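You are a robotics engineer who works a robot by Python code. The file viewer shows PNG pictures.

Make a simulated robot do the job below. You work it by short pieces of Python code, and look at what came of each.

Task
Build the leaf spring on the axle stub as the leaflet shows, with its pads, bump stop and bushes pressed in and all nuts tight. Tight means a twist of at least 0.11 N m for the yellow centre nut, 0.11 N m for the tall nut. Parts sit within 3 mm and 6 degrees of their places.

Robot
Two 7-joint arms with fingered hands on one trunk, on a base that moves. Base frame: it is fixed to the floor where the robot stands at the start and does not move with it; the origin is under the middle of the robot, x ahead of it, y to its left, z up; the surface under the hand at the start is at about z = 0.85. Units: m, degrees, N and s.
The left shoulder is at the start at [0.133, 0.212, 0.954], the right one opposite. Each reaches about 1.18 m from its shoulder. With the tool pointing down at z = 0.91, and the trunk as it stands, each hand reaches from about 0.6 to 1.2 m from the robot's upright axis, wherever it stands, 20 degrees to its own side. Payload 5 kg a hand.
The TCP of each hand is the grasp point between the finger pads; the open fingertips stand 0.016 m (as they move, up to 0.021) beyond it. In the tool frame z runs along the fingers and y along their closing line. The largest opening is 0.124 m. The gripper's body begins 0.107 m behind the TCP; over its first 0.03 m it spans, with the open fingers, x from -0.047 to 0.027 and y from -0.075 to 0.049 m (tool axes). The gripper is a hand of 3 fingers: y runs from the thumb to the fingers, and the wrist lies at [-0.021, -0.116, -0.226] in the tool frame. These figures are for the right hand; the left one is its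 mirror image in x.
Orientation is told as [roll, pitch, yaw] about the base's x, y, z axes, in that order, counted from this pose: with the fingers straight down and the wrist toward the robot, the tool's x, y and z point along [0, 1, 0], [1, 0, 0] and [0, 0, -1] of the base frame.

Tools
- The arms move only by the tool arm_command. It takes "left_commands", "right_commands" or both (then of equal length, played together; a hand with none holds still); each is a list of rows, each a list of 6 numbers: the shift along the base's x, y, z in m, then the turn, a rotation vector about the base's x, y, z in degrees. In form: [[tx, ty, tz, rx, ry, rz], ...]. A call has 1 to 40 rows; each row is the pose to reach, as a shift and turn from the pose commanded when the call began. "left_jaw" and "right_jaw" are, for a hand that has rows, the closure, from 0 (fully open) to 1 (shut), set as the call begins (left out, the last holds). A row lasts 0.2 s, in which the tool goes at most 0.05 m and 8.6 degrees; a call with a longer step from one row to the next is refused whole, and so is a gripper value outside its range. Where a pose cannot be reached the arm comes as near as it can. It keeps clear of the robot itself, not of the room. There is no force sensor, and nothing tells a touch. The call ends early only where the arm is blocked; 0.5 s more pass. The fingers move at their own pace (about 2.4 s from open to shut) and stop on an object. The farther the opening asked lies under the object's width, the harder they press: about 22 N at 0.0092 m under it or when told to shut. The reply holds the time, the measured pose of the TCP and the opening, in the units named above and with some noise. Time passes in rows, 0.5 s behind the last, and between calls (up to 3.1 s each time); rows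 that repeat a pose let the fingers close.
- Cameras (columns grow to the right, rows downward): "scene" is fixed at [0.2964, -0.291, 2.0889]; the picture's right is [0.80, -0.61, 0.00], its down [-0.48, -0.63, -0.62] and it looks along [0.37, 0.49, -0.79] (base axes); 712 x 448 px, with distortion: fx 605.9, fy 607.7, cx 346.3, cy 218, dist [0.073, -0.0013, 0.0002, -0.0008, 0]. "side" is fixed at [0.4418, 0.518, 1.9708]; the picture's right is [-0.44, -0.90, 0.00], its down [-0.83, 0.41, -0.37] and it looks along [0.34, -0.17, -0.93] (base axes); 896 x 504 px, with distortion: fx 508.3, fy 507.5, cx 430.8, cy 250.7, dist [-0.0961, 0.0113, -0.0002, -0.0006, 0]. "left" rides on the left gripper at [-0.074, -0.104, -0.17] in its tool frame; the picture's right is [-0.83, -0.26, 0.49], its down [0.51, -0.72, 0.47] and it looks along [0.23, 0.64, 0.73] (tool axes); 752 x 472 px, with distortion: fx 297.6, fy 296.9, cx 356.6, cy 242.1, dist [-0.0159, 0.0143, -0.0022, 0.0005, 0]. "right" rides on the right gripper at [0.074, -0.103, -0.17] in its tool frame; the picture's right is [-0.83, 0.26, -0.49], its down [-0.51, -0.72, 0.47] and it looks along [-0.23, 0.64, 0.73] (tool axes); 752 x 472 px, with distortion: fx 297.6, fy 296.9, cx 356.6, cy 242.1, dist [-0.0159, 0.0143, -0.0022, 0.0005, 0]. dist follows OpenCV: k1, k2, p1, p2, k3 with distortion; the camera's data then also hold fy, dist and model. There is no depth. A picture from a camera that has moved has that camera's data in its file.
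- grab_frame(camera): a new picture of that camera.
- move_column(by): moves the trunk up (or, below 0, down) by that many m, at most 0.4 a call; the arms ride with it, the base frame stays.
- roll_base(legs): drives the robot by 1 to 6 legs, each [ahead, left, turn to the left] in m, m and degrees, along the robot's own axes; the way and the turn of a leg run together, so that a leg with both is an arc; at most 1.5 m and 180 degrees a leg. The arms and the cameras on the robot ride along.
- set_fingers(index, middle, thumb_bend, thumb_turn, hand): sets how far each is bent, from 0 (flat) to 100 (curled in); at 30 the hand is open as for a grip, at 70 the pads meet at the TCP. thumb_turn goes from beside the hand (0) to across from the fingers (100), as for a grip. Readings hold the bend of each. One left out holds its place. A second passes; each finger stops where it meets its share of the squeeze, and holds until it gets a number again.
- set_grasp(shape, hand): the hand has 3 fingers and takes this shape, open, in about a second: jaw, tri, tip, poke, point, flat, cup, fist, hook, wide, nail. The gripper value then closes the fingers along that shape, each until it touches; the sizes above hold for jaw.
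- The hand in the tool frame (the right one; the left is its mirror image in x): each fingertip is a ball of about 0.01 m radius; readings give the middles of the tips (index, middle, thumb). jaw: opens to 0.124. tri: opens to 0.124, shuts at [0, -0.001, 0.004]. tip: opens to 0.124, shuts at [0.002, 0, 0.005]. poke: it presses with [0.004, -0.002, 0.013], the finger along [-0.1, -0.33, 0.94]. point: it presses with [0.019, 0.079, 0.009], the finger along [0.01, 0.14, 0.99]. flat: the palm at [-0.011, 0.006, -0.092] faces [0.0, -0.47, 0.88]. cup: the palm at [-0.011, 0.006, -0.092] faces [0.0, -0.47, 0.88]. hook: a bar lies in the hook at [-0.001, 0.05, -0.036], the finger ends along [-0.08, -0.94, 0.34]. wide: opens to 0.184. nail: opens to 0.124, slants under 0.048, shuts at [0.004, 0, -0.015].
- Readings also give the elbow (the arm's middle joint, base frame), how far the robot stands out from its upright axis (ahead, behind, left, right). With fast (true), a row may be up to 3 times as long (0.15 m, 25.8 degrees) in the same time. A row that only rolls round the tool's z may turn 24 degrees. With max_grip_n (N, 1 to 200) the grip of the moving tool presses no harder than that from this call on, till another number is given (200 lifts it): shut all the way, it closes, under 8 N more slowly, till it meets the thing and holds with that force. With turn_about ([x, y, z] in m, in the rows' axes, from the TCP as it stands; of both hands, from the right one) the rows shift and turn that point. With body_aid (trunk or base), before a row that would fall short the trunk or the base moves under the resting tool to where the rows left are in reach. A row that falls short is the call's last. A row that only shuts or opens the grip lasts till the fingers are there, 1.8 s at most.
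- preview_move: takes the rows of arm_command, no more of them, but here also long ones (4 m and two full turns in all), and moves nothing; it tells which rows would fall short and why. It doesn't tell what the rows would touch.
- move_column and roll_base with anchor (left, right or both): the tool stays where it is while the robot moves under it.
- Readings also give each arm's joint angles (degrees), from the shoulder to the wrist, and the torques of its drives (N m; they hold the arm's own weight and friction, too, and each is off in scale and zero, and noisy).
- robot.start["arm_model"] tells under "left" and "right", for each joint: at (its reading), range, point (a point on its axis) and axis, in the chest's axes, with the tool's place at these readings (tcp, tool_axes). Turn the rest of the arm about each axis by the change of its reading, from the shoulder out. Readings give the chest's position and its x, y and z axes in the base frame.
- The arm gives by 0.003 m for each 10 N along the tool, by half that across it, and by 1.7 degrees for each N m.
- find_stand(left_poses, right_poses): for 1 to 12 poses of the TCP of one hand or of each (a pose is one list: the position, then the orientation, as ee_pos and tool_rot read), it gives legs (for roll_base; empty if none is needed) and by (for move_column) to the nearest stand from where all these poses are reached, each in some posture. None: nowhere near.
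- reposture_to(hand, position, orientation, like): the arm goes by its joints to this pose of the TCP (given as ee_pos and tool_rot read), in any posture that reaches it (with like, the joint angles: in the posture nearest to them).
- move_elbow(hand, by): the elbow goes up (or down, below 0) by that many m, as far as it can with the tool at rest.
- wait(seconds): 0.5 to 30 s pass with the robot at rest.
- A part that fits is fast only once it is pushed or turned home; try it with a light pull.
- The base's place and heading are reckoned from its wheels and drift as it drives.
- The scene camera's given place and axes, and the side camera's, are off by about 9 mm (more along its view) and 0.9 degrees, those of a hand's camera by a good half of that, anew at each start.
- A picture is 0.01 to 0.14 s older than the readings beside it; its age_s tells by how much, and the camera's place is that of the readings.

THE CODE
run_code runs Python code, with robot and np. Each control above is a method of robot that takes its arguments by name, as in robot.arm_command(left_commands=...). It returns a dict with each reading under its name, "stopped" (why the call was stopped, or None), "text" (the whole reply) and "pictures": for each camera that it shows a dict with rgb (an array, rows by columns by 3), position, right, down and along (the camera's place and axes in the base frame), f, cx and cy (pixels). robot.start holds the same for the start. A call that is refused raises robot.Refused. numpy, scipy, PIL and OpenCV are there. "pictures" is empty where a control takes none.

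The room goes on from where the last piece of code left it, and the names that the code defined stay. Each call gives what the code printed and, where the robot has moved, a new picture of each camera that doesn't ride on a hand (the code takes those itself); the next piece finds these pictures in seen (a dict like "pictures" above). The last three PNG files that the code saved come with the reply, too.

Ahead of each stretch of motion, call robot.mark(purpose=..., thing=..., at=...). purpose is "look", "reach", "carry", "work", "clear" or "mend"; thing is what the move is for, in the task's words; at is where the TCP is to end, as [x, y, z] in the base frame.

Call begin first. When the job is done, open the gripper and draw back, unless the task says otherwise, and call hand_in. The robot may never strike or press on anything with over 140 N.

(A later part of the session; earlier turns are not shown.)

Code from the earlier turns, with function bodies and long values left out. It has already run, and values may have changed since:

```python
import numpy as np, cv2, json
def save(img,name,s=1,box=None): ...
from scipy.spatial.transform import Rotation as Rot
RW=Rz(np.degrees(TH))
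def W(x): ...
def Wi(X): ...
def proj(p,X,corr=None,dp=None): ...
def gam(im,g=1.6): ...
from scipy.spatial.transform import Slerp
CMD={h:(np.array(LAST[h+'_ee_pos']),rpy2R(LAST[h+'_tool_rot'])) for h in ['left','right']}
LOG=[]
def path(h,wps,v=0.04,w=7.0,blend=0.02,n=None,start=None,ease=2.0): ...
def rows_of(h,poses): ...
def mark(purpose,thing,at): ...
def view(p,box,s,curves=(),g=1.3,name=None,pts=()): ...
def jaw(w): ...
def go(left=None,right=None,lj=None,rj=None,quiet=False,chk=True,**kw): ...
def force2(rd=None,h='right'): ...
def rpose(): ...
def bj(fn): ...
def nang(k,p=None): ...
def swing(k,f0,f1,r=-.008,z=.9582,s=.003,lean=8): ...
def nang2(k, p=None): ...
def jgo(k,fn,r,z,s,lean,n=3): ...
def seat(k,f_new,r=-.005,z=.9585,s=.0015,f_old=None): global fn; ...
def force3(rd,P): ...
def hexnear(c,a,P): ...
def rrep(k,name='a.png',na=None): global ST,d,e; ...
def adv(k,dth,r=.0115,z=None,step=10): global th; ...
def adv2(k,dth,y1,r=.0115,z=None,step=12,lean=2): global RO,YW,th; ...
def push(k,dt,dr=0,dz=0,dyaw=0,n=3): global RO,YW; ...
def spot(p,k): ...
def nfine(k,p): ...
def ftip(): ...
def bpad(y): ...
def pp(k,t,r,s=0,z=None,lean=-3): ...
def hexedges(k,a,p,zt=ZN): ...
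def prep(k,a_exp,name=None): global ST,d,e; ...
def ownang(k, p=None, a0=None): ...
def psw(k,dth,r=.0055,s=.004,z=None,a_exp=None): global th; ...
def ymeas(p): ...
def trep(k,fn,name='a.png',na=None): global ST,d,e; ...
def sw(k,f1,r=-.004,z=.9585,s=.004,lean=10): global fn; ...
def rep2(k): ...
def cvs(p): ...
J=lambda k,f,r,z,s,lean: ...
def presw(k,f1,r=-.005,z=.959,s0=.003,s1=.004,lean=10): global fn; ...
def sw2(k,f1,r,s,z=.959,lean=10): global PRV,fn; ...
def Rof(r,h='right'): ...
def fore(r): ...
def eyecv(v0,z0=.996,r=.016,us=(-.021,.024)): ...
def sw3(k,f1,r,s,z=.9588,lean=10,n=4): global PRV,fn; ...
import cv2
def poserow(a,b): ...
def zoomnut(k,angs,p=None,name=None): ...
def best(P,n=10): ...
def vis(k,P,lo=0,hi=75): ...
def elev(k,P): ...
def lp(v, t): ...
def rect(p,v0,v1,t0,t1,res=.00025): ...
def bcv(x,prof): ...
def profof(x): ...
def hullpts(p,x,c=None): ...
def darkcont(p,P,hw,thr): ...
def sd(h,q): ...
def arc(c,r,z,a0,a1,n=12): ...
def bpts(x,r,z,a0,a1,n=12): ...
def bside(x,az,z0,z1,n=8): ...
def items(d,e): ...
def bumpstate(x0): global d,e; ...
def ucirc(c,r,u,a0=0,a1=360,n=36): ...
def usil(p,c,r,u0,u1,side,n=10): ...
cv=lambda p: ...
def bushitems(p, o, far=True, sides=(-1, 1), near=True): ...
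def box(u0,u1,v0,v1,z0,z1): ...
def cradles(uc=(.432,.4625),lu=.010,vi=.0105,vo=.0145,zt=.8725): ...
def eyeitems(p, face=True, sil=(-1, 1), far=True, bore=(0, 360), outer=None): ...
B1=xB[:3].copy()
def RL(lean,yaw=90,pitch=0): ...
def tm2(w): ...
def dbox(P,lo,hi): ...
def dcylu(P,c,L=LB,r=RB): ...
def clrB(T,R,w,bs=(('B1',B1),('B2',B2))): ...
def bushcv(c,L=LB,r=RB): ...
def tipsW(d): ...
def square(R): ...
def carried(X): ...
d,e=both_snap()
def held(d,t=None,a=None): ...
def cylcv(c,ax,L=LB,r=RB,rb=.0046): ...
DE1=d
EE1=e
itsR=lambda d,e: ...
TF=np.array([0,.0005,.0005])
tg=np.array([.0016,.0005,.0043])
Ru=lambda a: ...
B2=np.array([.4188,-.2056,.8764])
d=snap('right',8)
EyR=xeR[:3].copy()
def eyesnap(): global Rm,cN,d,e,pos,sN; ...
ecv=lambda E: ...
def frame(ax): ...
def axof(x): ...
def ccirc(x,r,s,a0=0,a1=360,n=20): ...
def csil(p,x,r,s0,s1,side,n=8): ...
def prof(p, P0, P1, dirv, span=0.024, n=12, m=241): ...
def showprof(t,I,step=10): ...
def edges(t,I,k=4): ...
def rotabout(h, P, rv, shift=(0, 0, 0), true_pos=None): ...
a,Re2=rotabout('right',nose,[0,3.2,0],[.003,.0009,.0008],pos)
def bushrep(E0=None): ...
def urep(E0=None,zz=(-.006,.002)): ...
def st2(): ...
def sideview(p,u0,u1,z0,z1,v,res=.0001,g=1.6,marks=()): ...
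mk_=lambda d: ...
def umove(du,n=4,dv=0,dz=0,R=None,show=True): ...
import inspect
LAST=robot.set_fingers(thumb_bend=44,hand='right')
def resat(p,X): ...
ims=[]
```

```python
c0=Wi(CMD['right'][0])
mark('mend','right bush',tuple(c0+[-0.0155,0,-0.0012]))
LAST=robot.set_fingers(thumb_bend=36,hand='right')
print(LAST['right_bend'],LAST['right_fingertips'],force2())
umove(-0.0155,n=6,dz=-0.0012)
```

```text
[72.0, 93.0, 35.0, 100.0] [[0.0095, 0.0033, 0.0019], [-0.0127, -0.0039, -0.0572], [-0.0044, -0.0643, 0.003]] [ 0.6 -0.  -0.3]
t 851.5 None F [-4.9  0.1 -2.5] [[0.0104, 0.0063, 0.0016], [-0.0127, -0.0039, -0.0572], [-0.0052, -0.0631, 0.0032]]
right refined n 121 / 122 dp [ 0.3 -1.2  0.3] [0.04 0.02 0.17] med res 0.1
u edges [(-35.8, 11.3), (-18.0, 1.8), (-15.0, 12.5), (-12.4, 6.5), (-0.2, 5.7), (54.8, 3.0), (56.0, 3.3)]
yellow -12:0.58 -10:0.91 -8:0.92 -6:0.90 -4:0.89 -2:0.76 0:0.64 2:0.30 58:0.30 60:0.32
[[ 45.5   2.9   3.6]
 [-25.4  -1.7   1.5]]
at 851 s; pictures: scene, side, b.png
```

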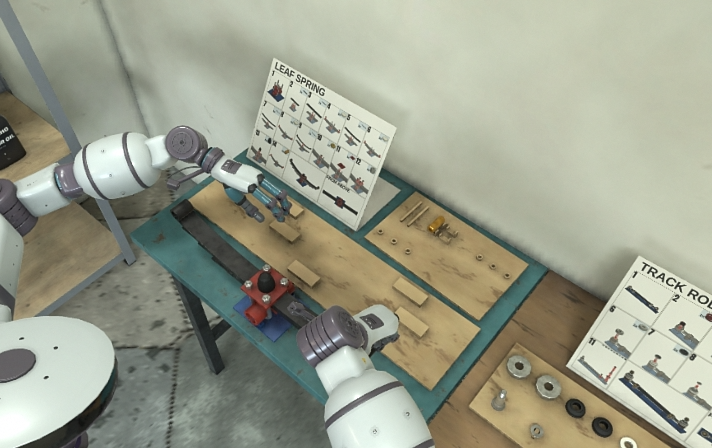

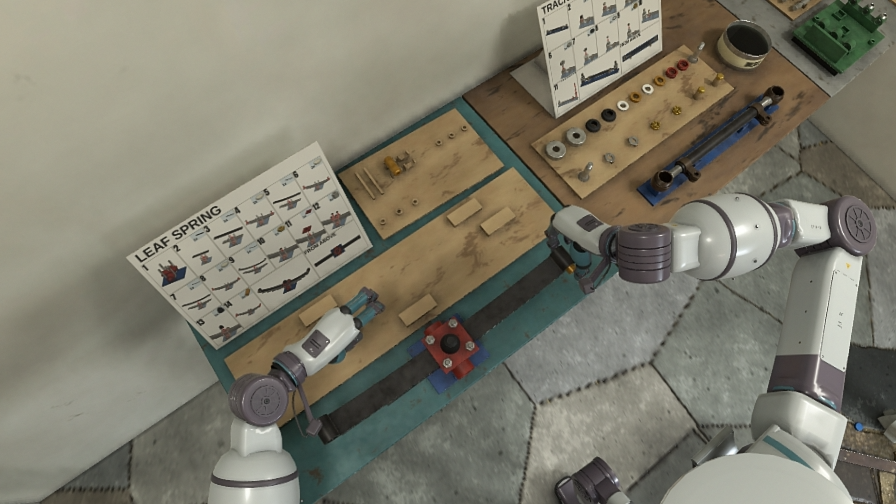

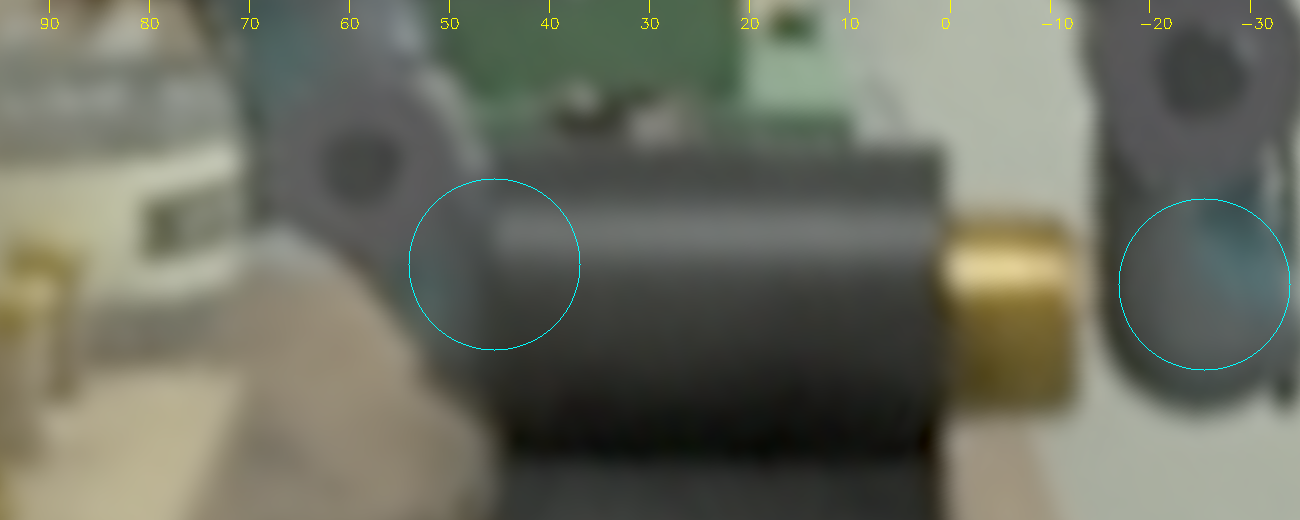

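```python
for c,rd in LOG[-30:]:
    if rd['clock'] in (808.6,809.9,815.0,817.9,820.6): print(rd['clock'],rd['right_fingertips'],rd['right_bend'],np.round(Wi(np.array(rd['right_elbow']))*1000), fore(rd))
print(tg,TF)
for nm in ['Rg3','Re2','Re','R00']:
    R=globals()[nm]; print(nm); print(np.round(RW.T@R,3))
ft=np.array([r for c,r in LOG if r['clock']==809.9][0]['right_fingertips'])
l=ft[0]-ft[2]; l/=np.linalg.norm(l)
for nm in ['Rg3','Re2']: print(nm,np.round(RW.T@globals()[nm]@l,3))
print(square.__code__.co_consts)
print(jaw(.105),jaw(.033),jaw(.008))
```

```text
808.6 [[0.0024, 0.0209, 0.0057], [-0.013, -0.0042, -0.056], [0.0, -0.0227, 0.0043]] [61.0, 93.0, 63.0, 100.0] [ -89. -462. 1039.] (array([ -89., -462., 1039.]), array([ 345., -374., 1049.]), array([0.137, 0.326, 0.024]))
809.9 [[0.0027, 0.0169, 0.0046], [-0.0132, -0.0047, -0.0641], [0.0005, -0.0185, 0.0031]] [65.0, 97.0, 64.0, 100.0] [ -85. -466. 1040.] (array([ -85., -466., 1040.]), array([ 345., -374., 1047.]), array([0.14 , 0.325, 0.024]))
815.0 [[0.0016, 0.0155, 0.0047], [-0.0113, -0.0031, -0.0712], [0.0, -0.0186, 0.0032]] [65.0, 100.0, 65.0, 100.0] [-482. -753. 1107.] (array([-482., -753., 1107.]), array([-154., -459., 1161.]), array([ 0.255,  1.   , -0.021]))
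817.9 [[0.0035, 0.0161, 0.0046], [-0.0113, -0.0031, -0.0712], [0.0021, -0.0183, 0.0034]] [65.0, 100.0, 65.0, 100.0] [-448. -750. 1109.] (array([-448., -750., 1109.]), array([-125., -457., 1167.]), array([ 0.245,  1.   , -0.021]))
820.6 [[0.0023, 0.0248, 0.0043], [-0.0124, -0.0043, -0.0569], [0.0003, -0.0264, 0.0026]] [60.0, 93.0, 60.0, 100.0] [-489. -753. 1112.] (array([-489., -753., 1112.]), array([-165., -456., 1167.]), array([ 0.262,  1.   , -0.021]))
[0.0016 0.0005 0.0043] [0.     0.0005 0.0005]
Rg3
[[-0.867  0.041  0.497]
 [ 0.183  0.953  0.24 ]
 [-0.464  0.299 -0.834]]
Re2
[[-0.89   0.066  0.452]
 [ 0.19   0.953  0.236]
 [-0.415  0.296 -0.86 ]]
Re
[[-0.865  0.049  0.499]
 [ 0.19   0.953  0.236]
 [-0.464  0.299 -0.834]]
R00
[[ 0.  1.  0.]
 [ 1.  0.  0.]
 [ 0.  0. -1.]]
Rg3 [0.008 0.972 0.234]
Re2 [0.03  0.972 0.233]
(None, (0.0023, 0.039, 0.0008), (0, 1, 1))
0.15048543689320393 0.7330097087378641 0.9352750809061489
at 851 s; pictures: none, as the robot has not moved
```

```python
Rc=CMD['right'][1]; c0=Wi(CMD['right'][0])
sl=Slerp([0,1],Rot.from_matrix([Rc,Re2]))
Rt=lambda t: sl([t]).as_matrix()[0]
mm=lambda *a: np.array(a)/1000.
end=EyR+mm(-8,5.7,4.0)
mark('mend','right bush',tuple(end))
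p1=path('right',[(c0+mm(2,0,0),Rc)],n=2)
p1=p1+path('right',[(c0+mm(2,0,2),Rt(0.04)),(EyR+mm(25,1,14),Rt(0.3)),(EyR+mm(6,4,14),Rt(0.6))],start=p1[-1],w=7.0)
print(len(p1))
go(right=p1,rj=jaw(.105))
print(LAST['right_shape'],LAST['right_fingertips'],force2(),fore(LAST))
p2=path('right',[(EyR+mm(-8,5.5,9),Rt(0.9)),(end,Re2)],n=8)
go(right=p2,rj=jaw(.033))
print(LAST['right_shape'],LAST['right_fingertips'],force2(),fore(LAST))
eyesnap(); urep()
print(np.round((Wi(tipsW(d))-EyR)*1000,1))
im=sideview(e,-.06,.060,-.030,.040,EyR[1],marks=mk_(d)); save(im,'s.png')
```

```text
13
right t 854.4 at [ -19.4 -291.  1005. ] err [-2.  -3.1 -1.2] [ 0.01 -0.21 -0.22] w 0.106 bend [35.0, 93.0, 36.0, 98.0] elb [-0.43 -0.75  1.12]
   right joints allow a turn about the tool's z of [20.0, -200.0]
tip [[0.0001, 0.0617, 0.0049], [-0.0127, -0.0039, -0.0572], [-0.0003, -0.0644, 0.0043]] [ 0.3  0.2 -0. ] (array([-425., -746., 1116.]), array([-159., -398., 1190.]), array([ 0.245,  1.   , -0.021]))
right t 856.4 at [ -34.  -289.8  997.1] err [-2.6 -3.6  0.9] [ 0.1   0.15 -0.25] w 0.0341 bend [60.0, 93.0, 59.0, 100.0] elb [-0.46 -0.75  1.11]
   right joints allow a turn about the tool's z of [30.0, -170.0]
tip [[0.0011, 0.025, 0.0042], [-0.0127, -0.0039, -0.0572], [0.0001, -0.0286, 0.0043]] [ 0.1 -0.   0.7] (array([-456., -749., 1110.]), array([-125., -458., 1166.]), array([ 0.244,  1.   , -0.021]))
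right refined n 42 / 42 dp [-3.  -5.5 -0.9] [-0.03  0.03  0.23] med res 0.12
u edges [(-25.4, 4.0), (-22.2, 6.2), (-21.6, 6.1), (-21.0, 5.8), (2.6, 4.5), (47.0, 3.5), (50.2, 7.9)]
yellow 46:0.52 48:0.72 50:0.55 52:0.36 54:0.34 56:0.34 58:0.34 60:0.34
[[-10.   22.4   7. ]
 [-12.5 -28.8  -8.7]]
at 856 s; pictures: scene, side, b.png, s.png
```

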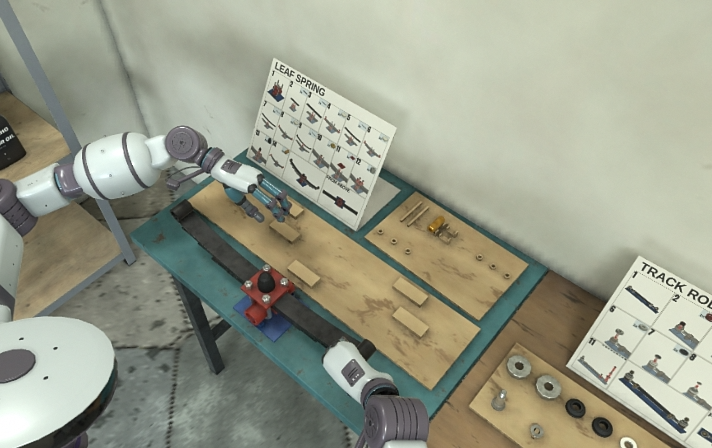

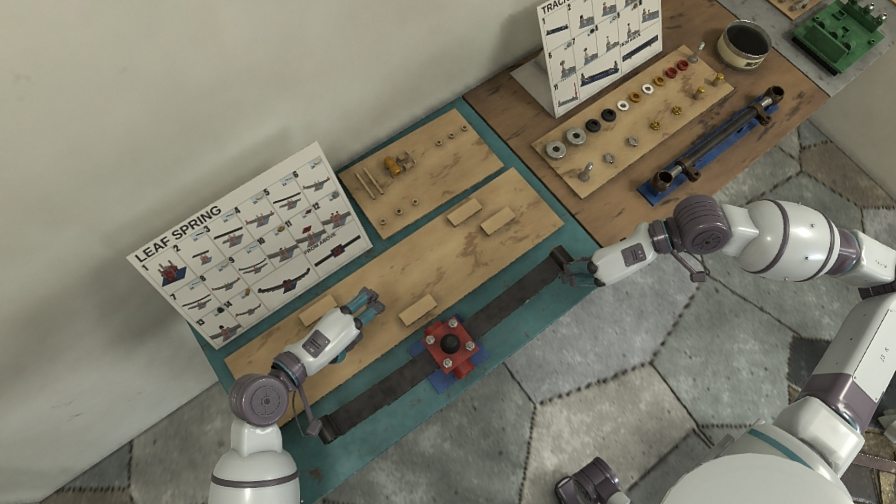

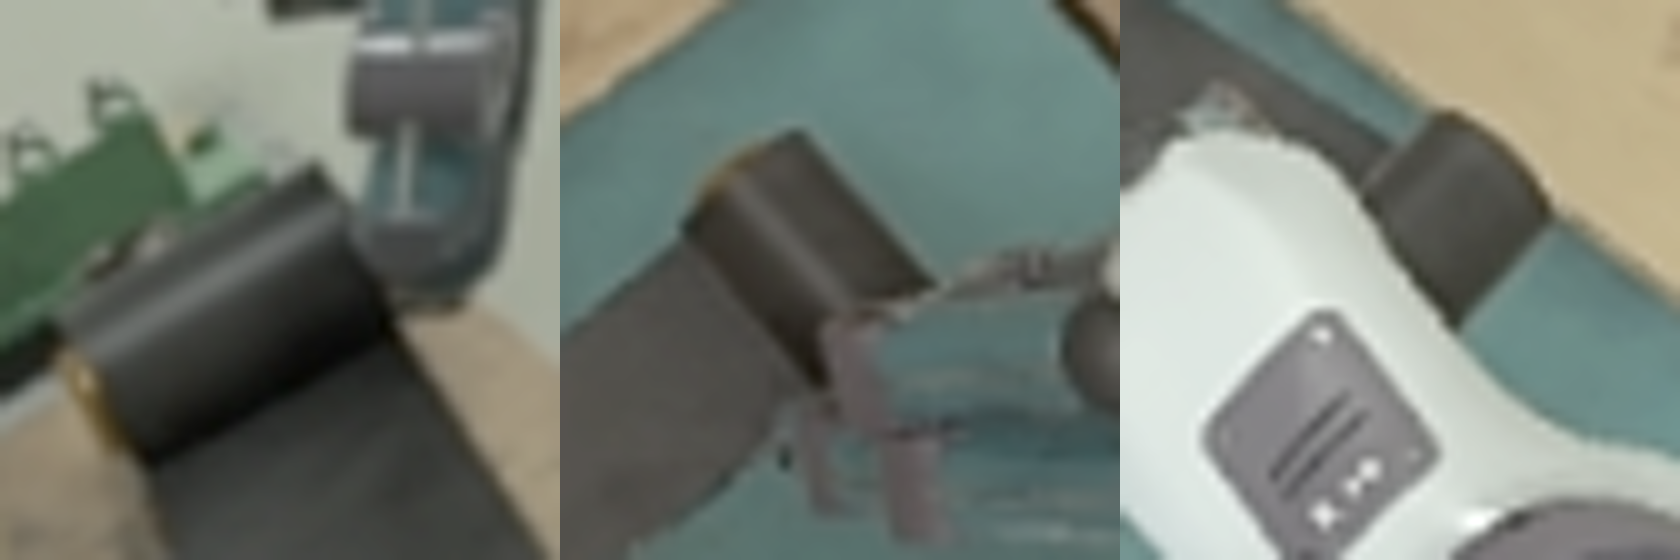

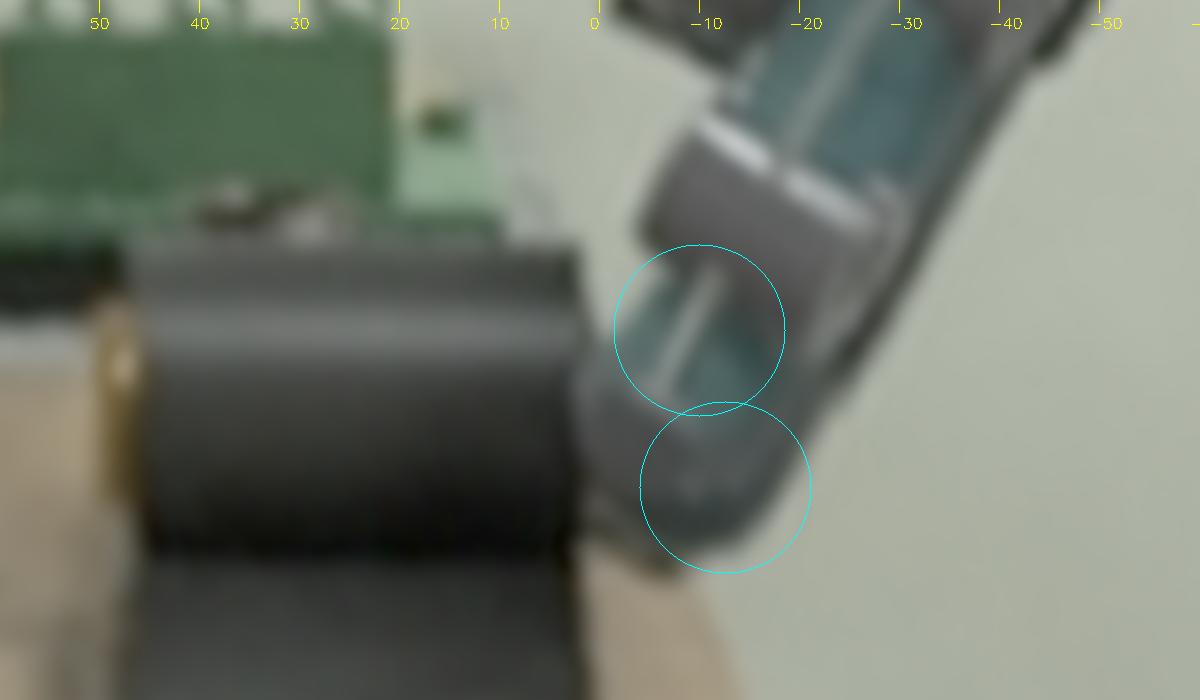

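```python
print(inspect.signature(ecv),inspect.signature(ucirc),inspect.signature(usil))
c=proj(d,W(np.array([EyR])))[0]
view(d,(c[0]-70,c[1]-60,c[0]+70,c[1]+60),8,g=1.8,name='a.png')
im=sideview(e,.03,.062,-.022,.022,EyR[1],res=0.00005); save(im,'b.png')
```

```text
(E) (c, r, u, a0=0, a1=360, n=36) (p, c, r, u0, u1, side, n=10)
at 856 s; pictures: a.png, b.png
```

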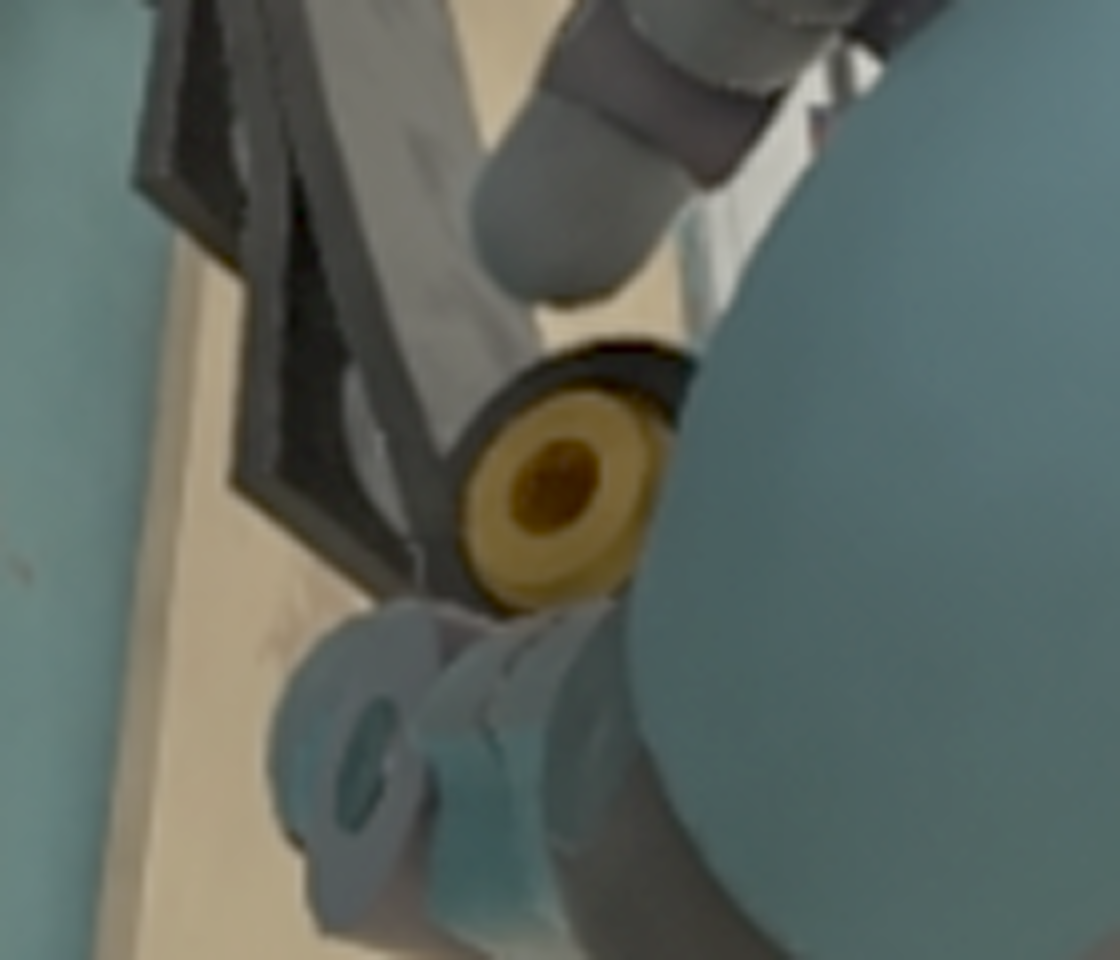

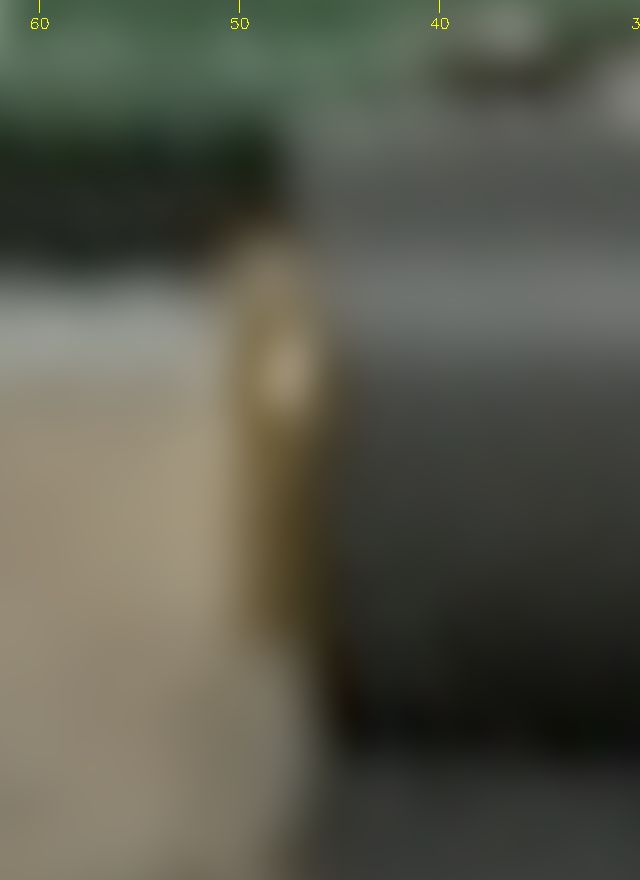

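```python
def leanR(R,deg):  # about kit v axis; + tilts fingers toward +u
    return RW@Rot.from_rotvec([0,-np.radians(deg),0]).as_matrix()@RW.T@R
Rn=leanR(Re2,-45)
print(np.round(RW.T@Rn,3))
ti=np.array([0.001,0.0255,0.0047])
bias=mm(-4,-6.5,0)
def cmd_for(X,R,t,b=None): return np.array(X)-RW.T@R@t-(bias if b is None else b)
c0=Wi(CMD['right'][0])
tgt=cmd_for(EyR+mm(66,0,-0.5),Rn,ti)
print(np.round((tgt-EyR)*1000,1))
wps=[(c0+mm(-4,-4,20),Re2),(EyR+mm(10,-12,44),leanR(Re2,-12)),(EyR+mm(55,-17,42),leanR(Re2,-33)),(tgt+mm(3,0,18),Rn),(tgt,Rn)]
pp=path('right',wps,v=0.025)
print(len(pp))
r=robot.preview_move(right_commands=rows_of('right',pp)); print(r['text'])
```

```text
[[-0.923  0.256 -0.289]
 [ 0.19   0.953  0.236]
 [ 0.335  0.163 -0.928]]
[ 65.8 -19.1  -0.6]
10
every row is in reach
right fingertips at the last pose, as now bent (base frame): [[0.702, 0.123, 0.992], [0.733, 0.084, 1.04], [0.699, 0.072, 0.984]]
at 856 s; pictures: scene, side
```

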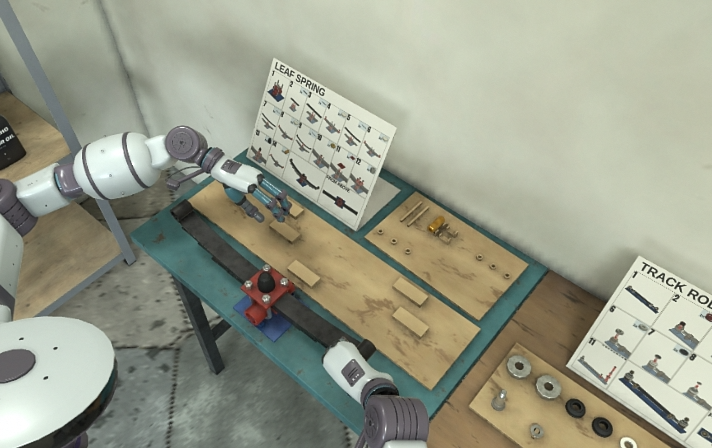

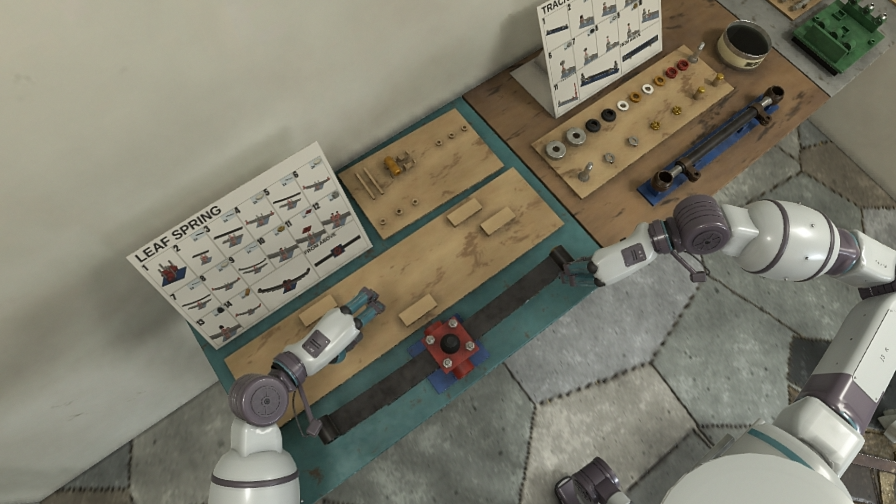

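```python
mark('work','right bush',tuple(tgt+mm(-12,0,0)))
pp=path('right',wps,n=13)
go(right=pp)
print(LAST['right_fingertips'],force2(),fore(LAST))
eyesnap(); urep()
print(np.round((Wi(tipsW(d))-EyR)*1000,1))
im=sideview(e,-.03,.090,-.030,.040,EyR[1],marks=mk_(d)); save(im,'s.png')
```

```text
right t 859.5 at [  40.9 -315.3  990.8] err [-1.5 -4.3 -0.8] [ 0.12 -0.11 -0.14] w 0.0347 bend [59.0, 93.0, 59.0, 100.0] elb [-0.29 -0.69  1.1 ]
   right joints allow a turn about the tool's z of [220.0, -120.0]
[[0.0015, 0.0255, 0.0037], [-0.0129, -0.0044, -0.0565], [0.0002, -0.0271, 0.0042]] [-0.2  0.1 -0.3] (array([-289., -694., 1101.]), array([  95., -484., 1174.]), array([0.257, 1.   , 0.024]))
right refined n 32 / 32 dp [-0.1 -4.4  1.2] [-0.08  0.05  0.16] med res 0.12
u edges [(-4.4, 3.4), (0.2, 10.5), (3.2, 1.0), (46.6, 2.6), (47.2, 2.6), (50.6, 2.8), (55.2, 2.4)]
yellow -2:0.27 0:0.37 2:0.48 46:0.46 48:0.59 50:0.40
[[ 68.   -1.4   1.4]
 [ 55.8 -51.6  -8.2]]
at 859 s; pictures: scene, side, b.png, s.png
```

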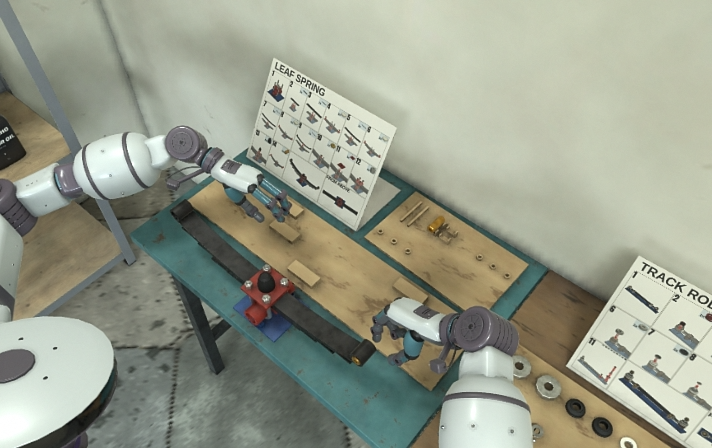

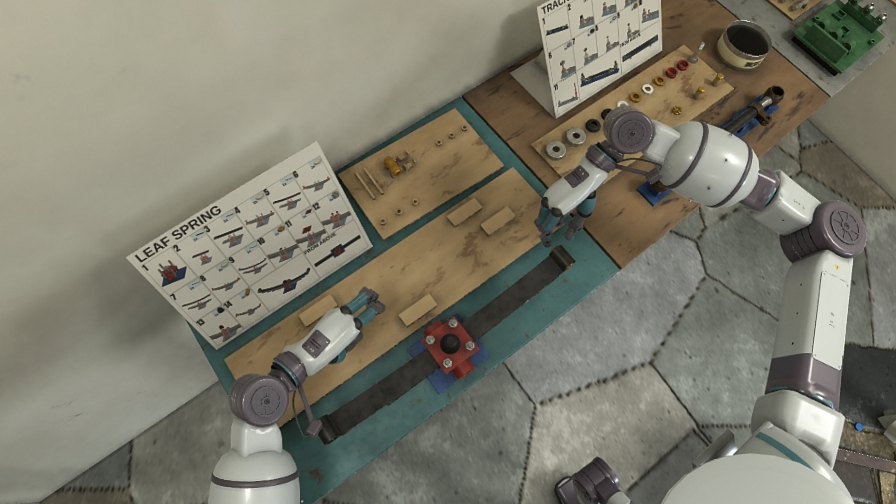

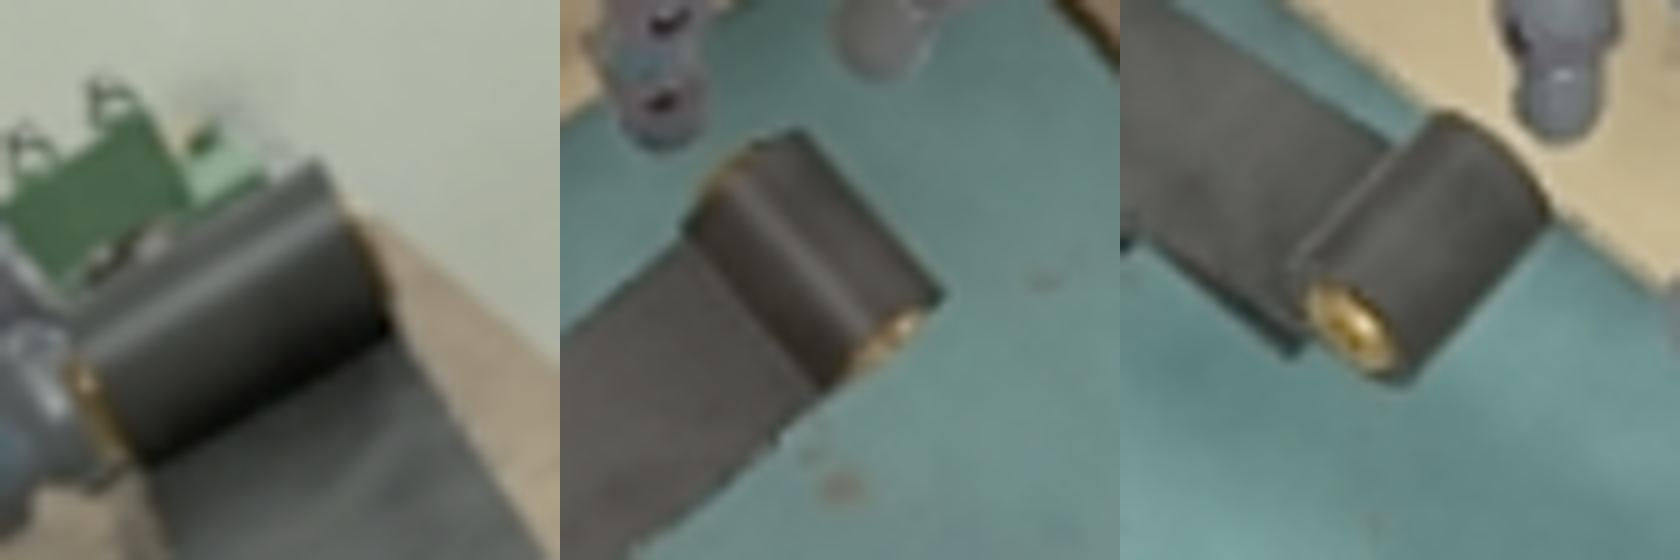

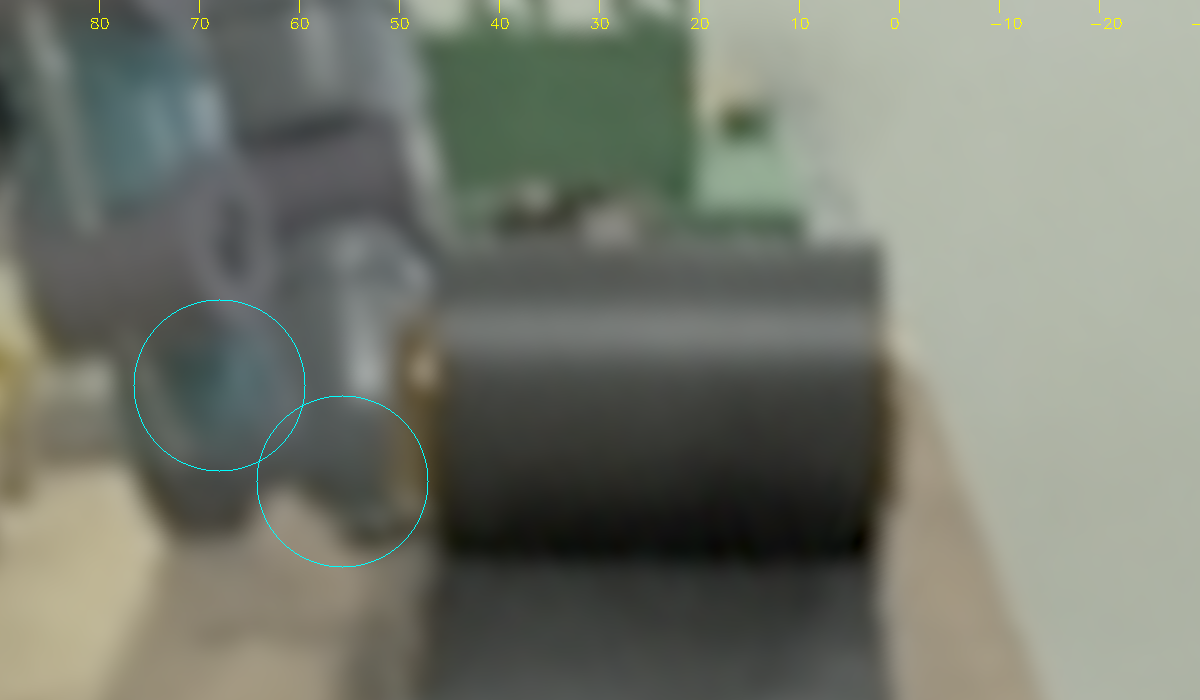

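```python
umove(-0.012,n=5,dv=0.0014,dz=-0.0005)
```

```text
t 860.9 None F [-0.8  0.8 -0.4] [[0.0015, 0.0255, 0.0037], [-0.0129, -0.0044, -0.0565], [0.0002, -0.0271, 0.0042]]
right refined n 25 / 25 dp [-0.4 -5.6 -0.7] [-0.04 -0.03  0.09] med res 0.1
u edges [(-3.4, 10.0), (0.8, 4.9), (20.2, 0.3), (47.6, 1.6), (51.6, 0.8), (54.8, 0.4), (58.4, 0.8)]
yellow -4:0.26 -2:0.63 0:0.68 2:0.47
[[ 55.5   0.4   0.9]
 [ 43.1 -49.8  -8.8]]
at 861 s; pictures: scene, side, b.png
```

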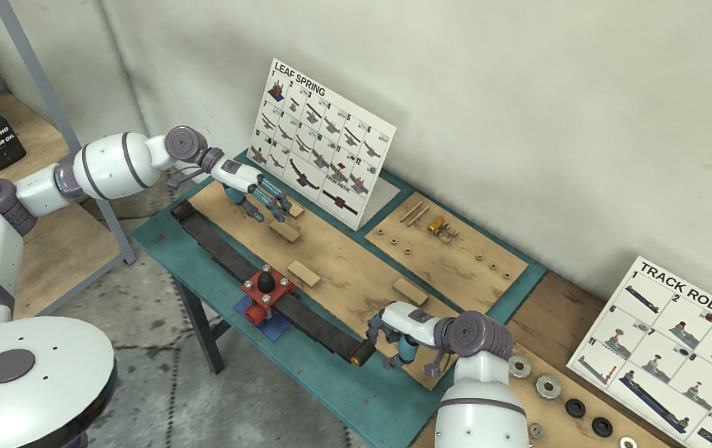

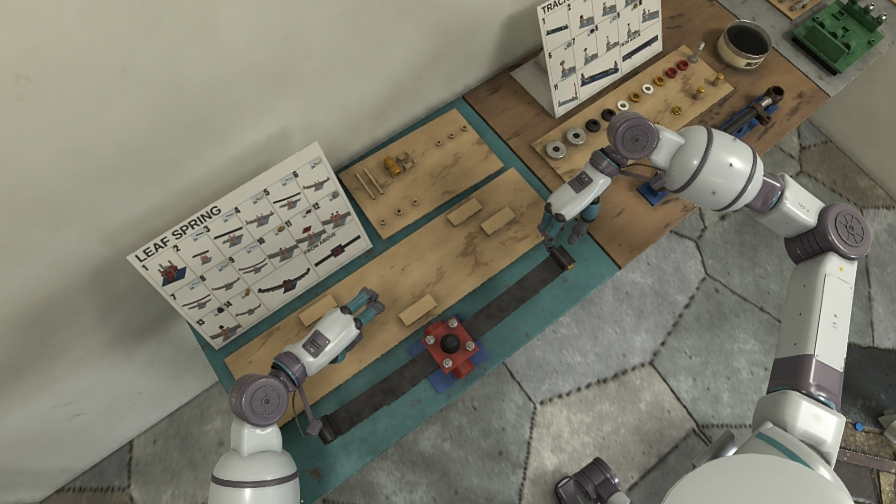

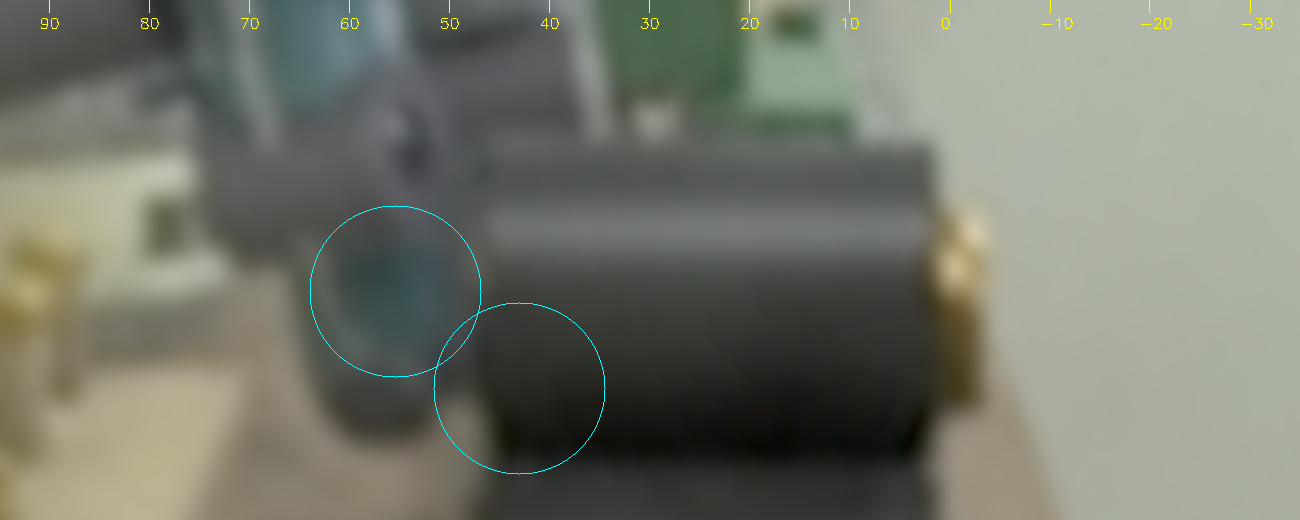

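```python
tW=Wi(tipsW(d))[0]; cI=Wi(CMD['right'][0])+RW.T@CMD['right'][1]@ti
print('index true',np.round((tW-EyR)*1000,1),'bias',np.round((tW-cI)*1000,1))
bI=tW-cI
for L in (-50,-60,-70):
  for pit in (0,):
    Rq=leanR(Re2,L-27)
    # direction of distal link
    wps=[(cmd_for(EyR+mm(54,0,0),leanR(Re2,(L-27-45)/2),ti,bI),leanR(Re2,(L-27-45)/2)),(cmd_for(EyR+mm(50,0,-1),Rq,ti,bI),Rq)]
    pp=path('right',wps)
    r=robot.preview_move(right_commands=rows_of('right',pp)); print(L,len(pp),np.round(RW.T@Rq[:,2],2),r['text'][:400])
print(LAST['right_joint angles'],[j['range'] for j in robot.start['arm_model']['right']['joints']] if 'joints' in robot.start['arm_model']['right'] else robot.start['arm_model']['right'].keys())
```

```text
index true [55.5  0.4  0.9] bias [-2.5 -7.5  1.9]
-50 7 [-0.74  0.24 -0.63] every row is in reach
right fingertips at the last pose, as now bent (base frame): [[0.684, 0.123, 0.99], [0.737, 0.086, 1.017], [0.68, 0.07, 0.989]]
-60 9 [-0.84  0.24 -0.5 ] every row is in reach
right fingertips at the last pose, as now bent (base frame): [[0.684, 0.123, 0.99], [0.741, 0.087, 1.009], [0.68, 0.071, 0.992]]
-70 10 [-0.91  0.24 -0.34] every row is in reach
right fingertips at the last pose, as now bent (base frame): [[0.685, 0.123, 0.991], [0.743, 0.087, 1.001], [0.68, 0.071, 0.994]]
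[121.1, 66.1, -77.2, 100.5, 134.2, -74.9, -37.7] dict_keys(['at', 'range', 'point', 'axis', 'slides', 'tcp', 'tool_axes'])
at 861 s; pictures: scene, side
```

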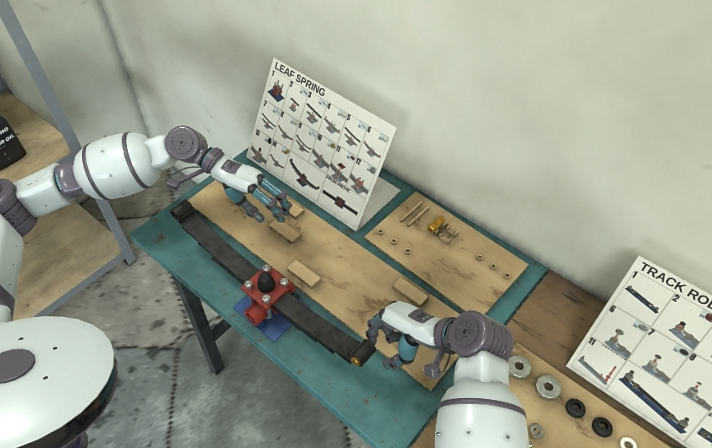

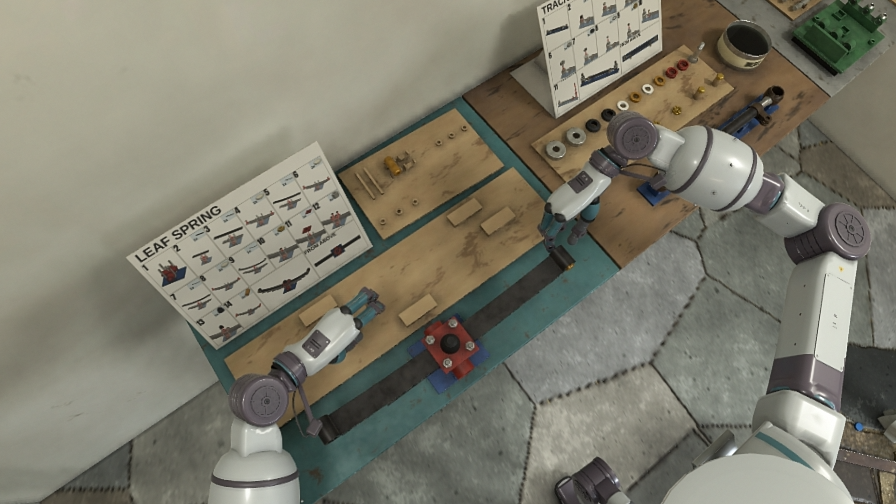

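```python
Rq=leanR(Re2,-89); Rh=leanR(Re2,-67)
tq=cmd_for(EyR+mm(50,0,-0.5),Rq,ti,bI)
mark('mend','right bush',tuple(tq+mm(-6,0,0)))
wps=[(cmd_for(EyR+mm(54,0,0),Rh,ti,bI),Rh),(tq,Rq)]
go(right=path('right',wps))
print(LAST['right_fingertips'],force2(),fore(LAST))
eyesnap(); urep()
print(np.round((Wi(tipsW(d))-EyR)*1000,1))
im=sideview(e,-.03,.090,-.030,.040,EyR[1],marks=mk_(d)); save(im,'s.png')
```

```text
right t 863.2 at [  25.8 -313.3  993.1] err [-0.2 -3.3  0.4] [ 0.04 -0.12 -0.24] w 0.0339 bend [59.0, 93.0, 59.0, 100.0] elb [-0.22 -0.64  1.08]
   right joints allow a turn about the tool's z of [150.0, -40.0]
[[0.0007, 0.0258, 0.0049], [-0.0129, -0.0044, -0.0565], [0.0002, -0.0271, 0.0042]] [-4.3  1.2 -0.5] (array([-220., -643., 1083.]), array([ 192., -482., 1087.]), array([0.24 , 0.802, 0.024]))
right refined n 23 / 23 dp [ 3.4 -4.5  0.3] [ 0.01 -0.04  0.2 ] med res 0.11
u edges [(-7.2, 9.3), (0.0, 6.0), (46.2, 5.6), (48.4, 1.0), (49.0, 1.0), (52.0, 1.2), (58.4, 1.2)]
yellow -6:0.63 -4:0.90 -2:0.78 0:0.64 2:0.31
[[ 55.    1.2  -2.3]
 [ 40.  -49.5   0.6]]
at 863 s; pictures: scene, side, b.png, s.png
```

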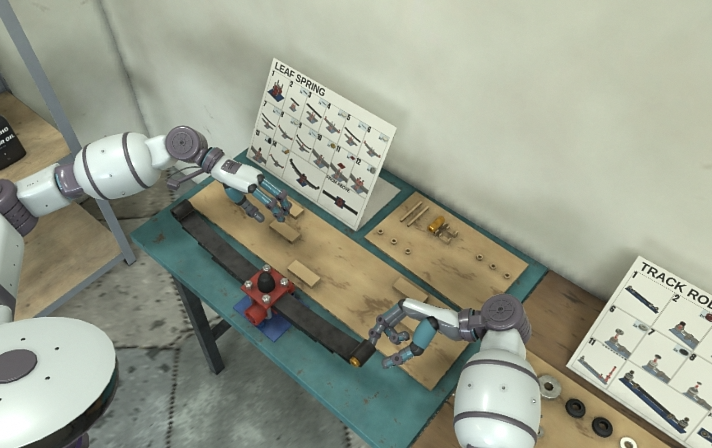

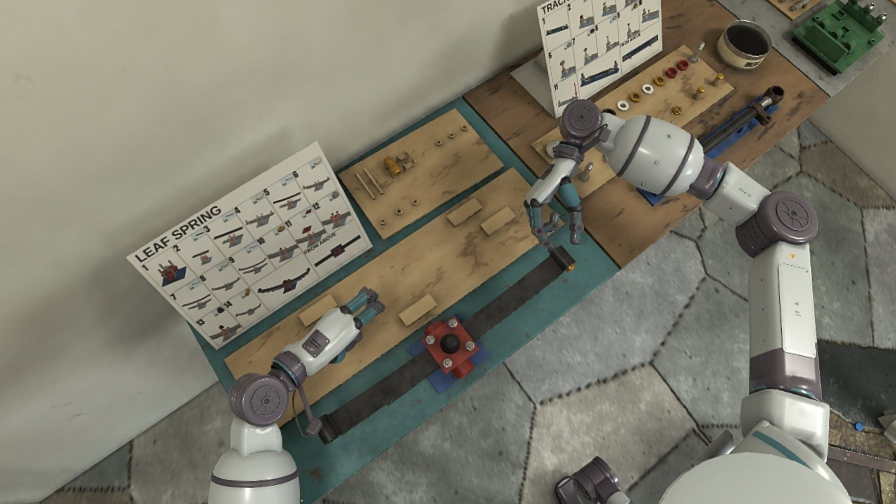

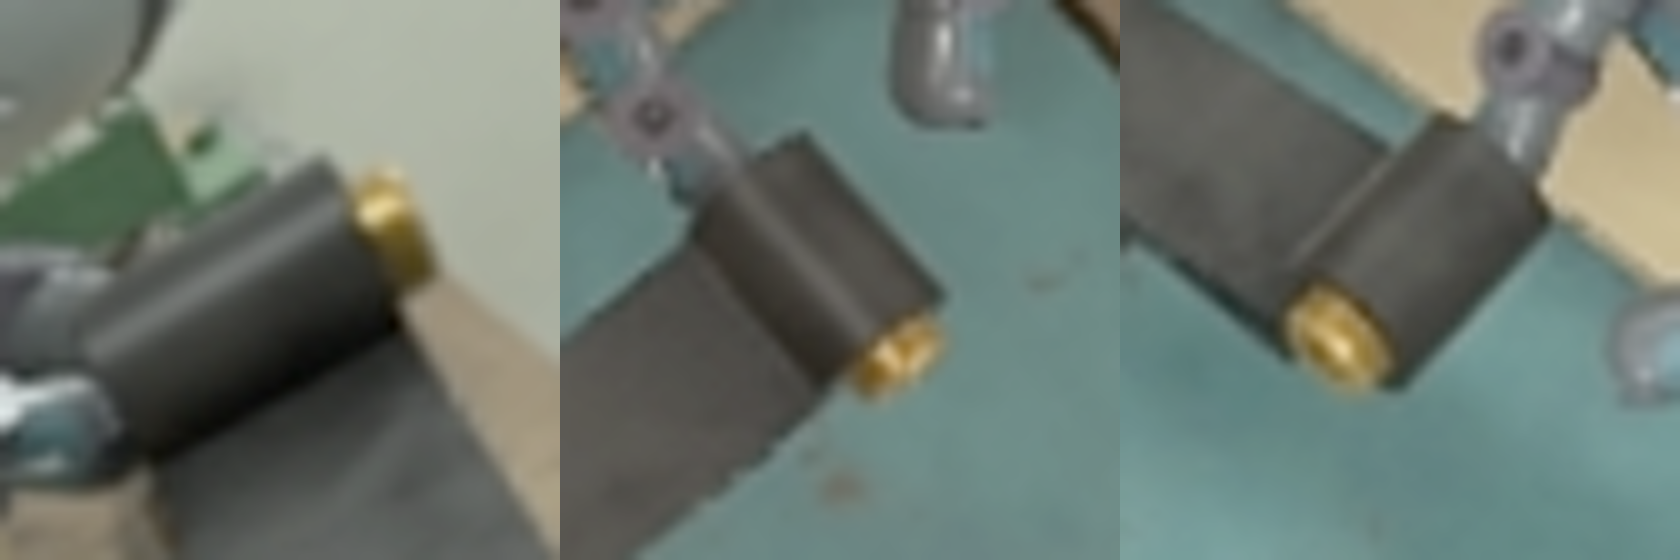

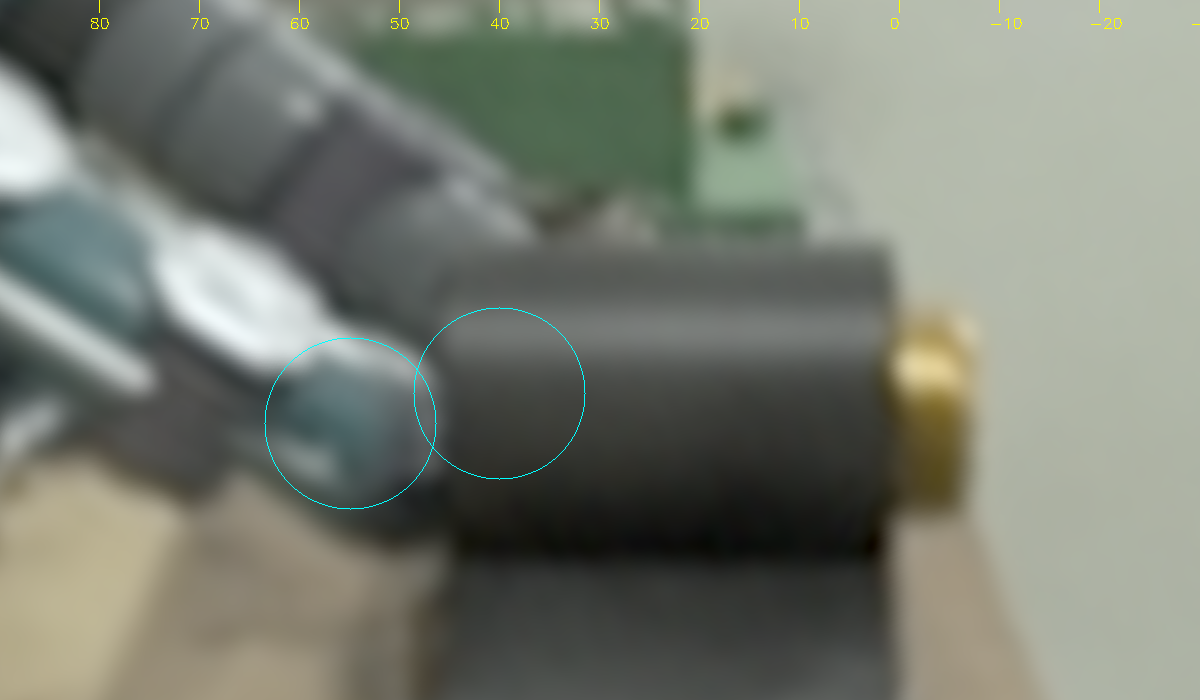

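```python
Rq2=leanR(Re2,-104)
a1=cmd_for(EyR+mm(52,-2.2,2.5),leanR(Re2,-97),ti,bI); a2=cmd_for(EyR+mm(50,-2.7,3),Rq2,ti,bI); a3=cmd_for(EyR+mm(41.5,-2.7,3),Rq2,ti,bI)
pp=path('right',[(a1,leanR(Re2,-97)),(a2,Rq2)],n=4); pp+=path('right',[(a3,Rq2)],n=4,start=pp[-1])
go(right=pp)
print(LAST['right_fingertips'],force2(),fore(LAST))
eyesnap(); urep()
print(np.round((Wi(tipsW(d))-EyR)*1000,1))
im=sideview(e,-.04,.080,-.030,.040,EyR[1],marks=mk_(d)); save(im,'s.png')
```

```text
right t 865.0 at [  16.8 -315.4  997. ] err [-1.6 -2.7  0.1] [-0.03 -0.04 -0.27] w 0.0312 bend [58.0, 93.0, 59.0, 100.0] elb [-0.21 -0.64  1.07]
   right joints allow a turn about the tool's z of [120.0, -40.0]
[[0.0008, 0.0262, 0.0062], [-0.0129, -0.0044, -0.0565], [0.0002, -0.0271, 0.0042]] [0.6 0.4 0.6] (array([-213., -636., 1071.]), array([ 202., -484., 1045.]), array([0.233, 0.78 , 0.024]))
right refined n 28 / 28 dp [ 2.4 -4.3  0.3] [ 0.05 -0.01  0.21] med res 0.12
u edges [(-17.8, 9.7), (-5.0, 1.6), (-0.4, 6.7), (48.2, 1.5), (49.6, 2.0), (52.0, 2.2), (54.6, 4.0)]
yellow -18:0.35 -16:0.81 -14:0.90 -12:0.90 -10:0.87 -8:0.84 -6:0.82 -4:0.83 -2:0.72 0:0.65 2:0.26
[[ 44.1  -1.1  -0.3]
 [ 31.5 -52.5   6.6]]
at 865 s; pictures: scene, side, b.png, s.png
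```

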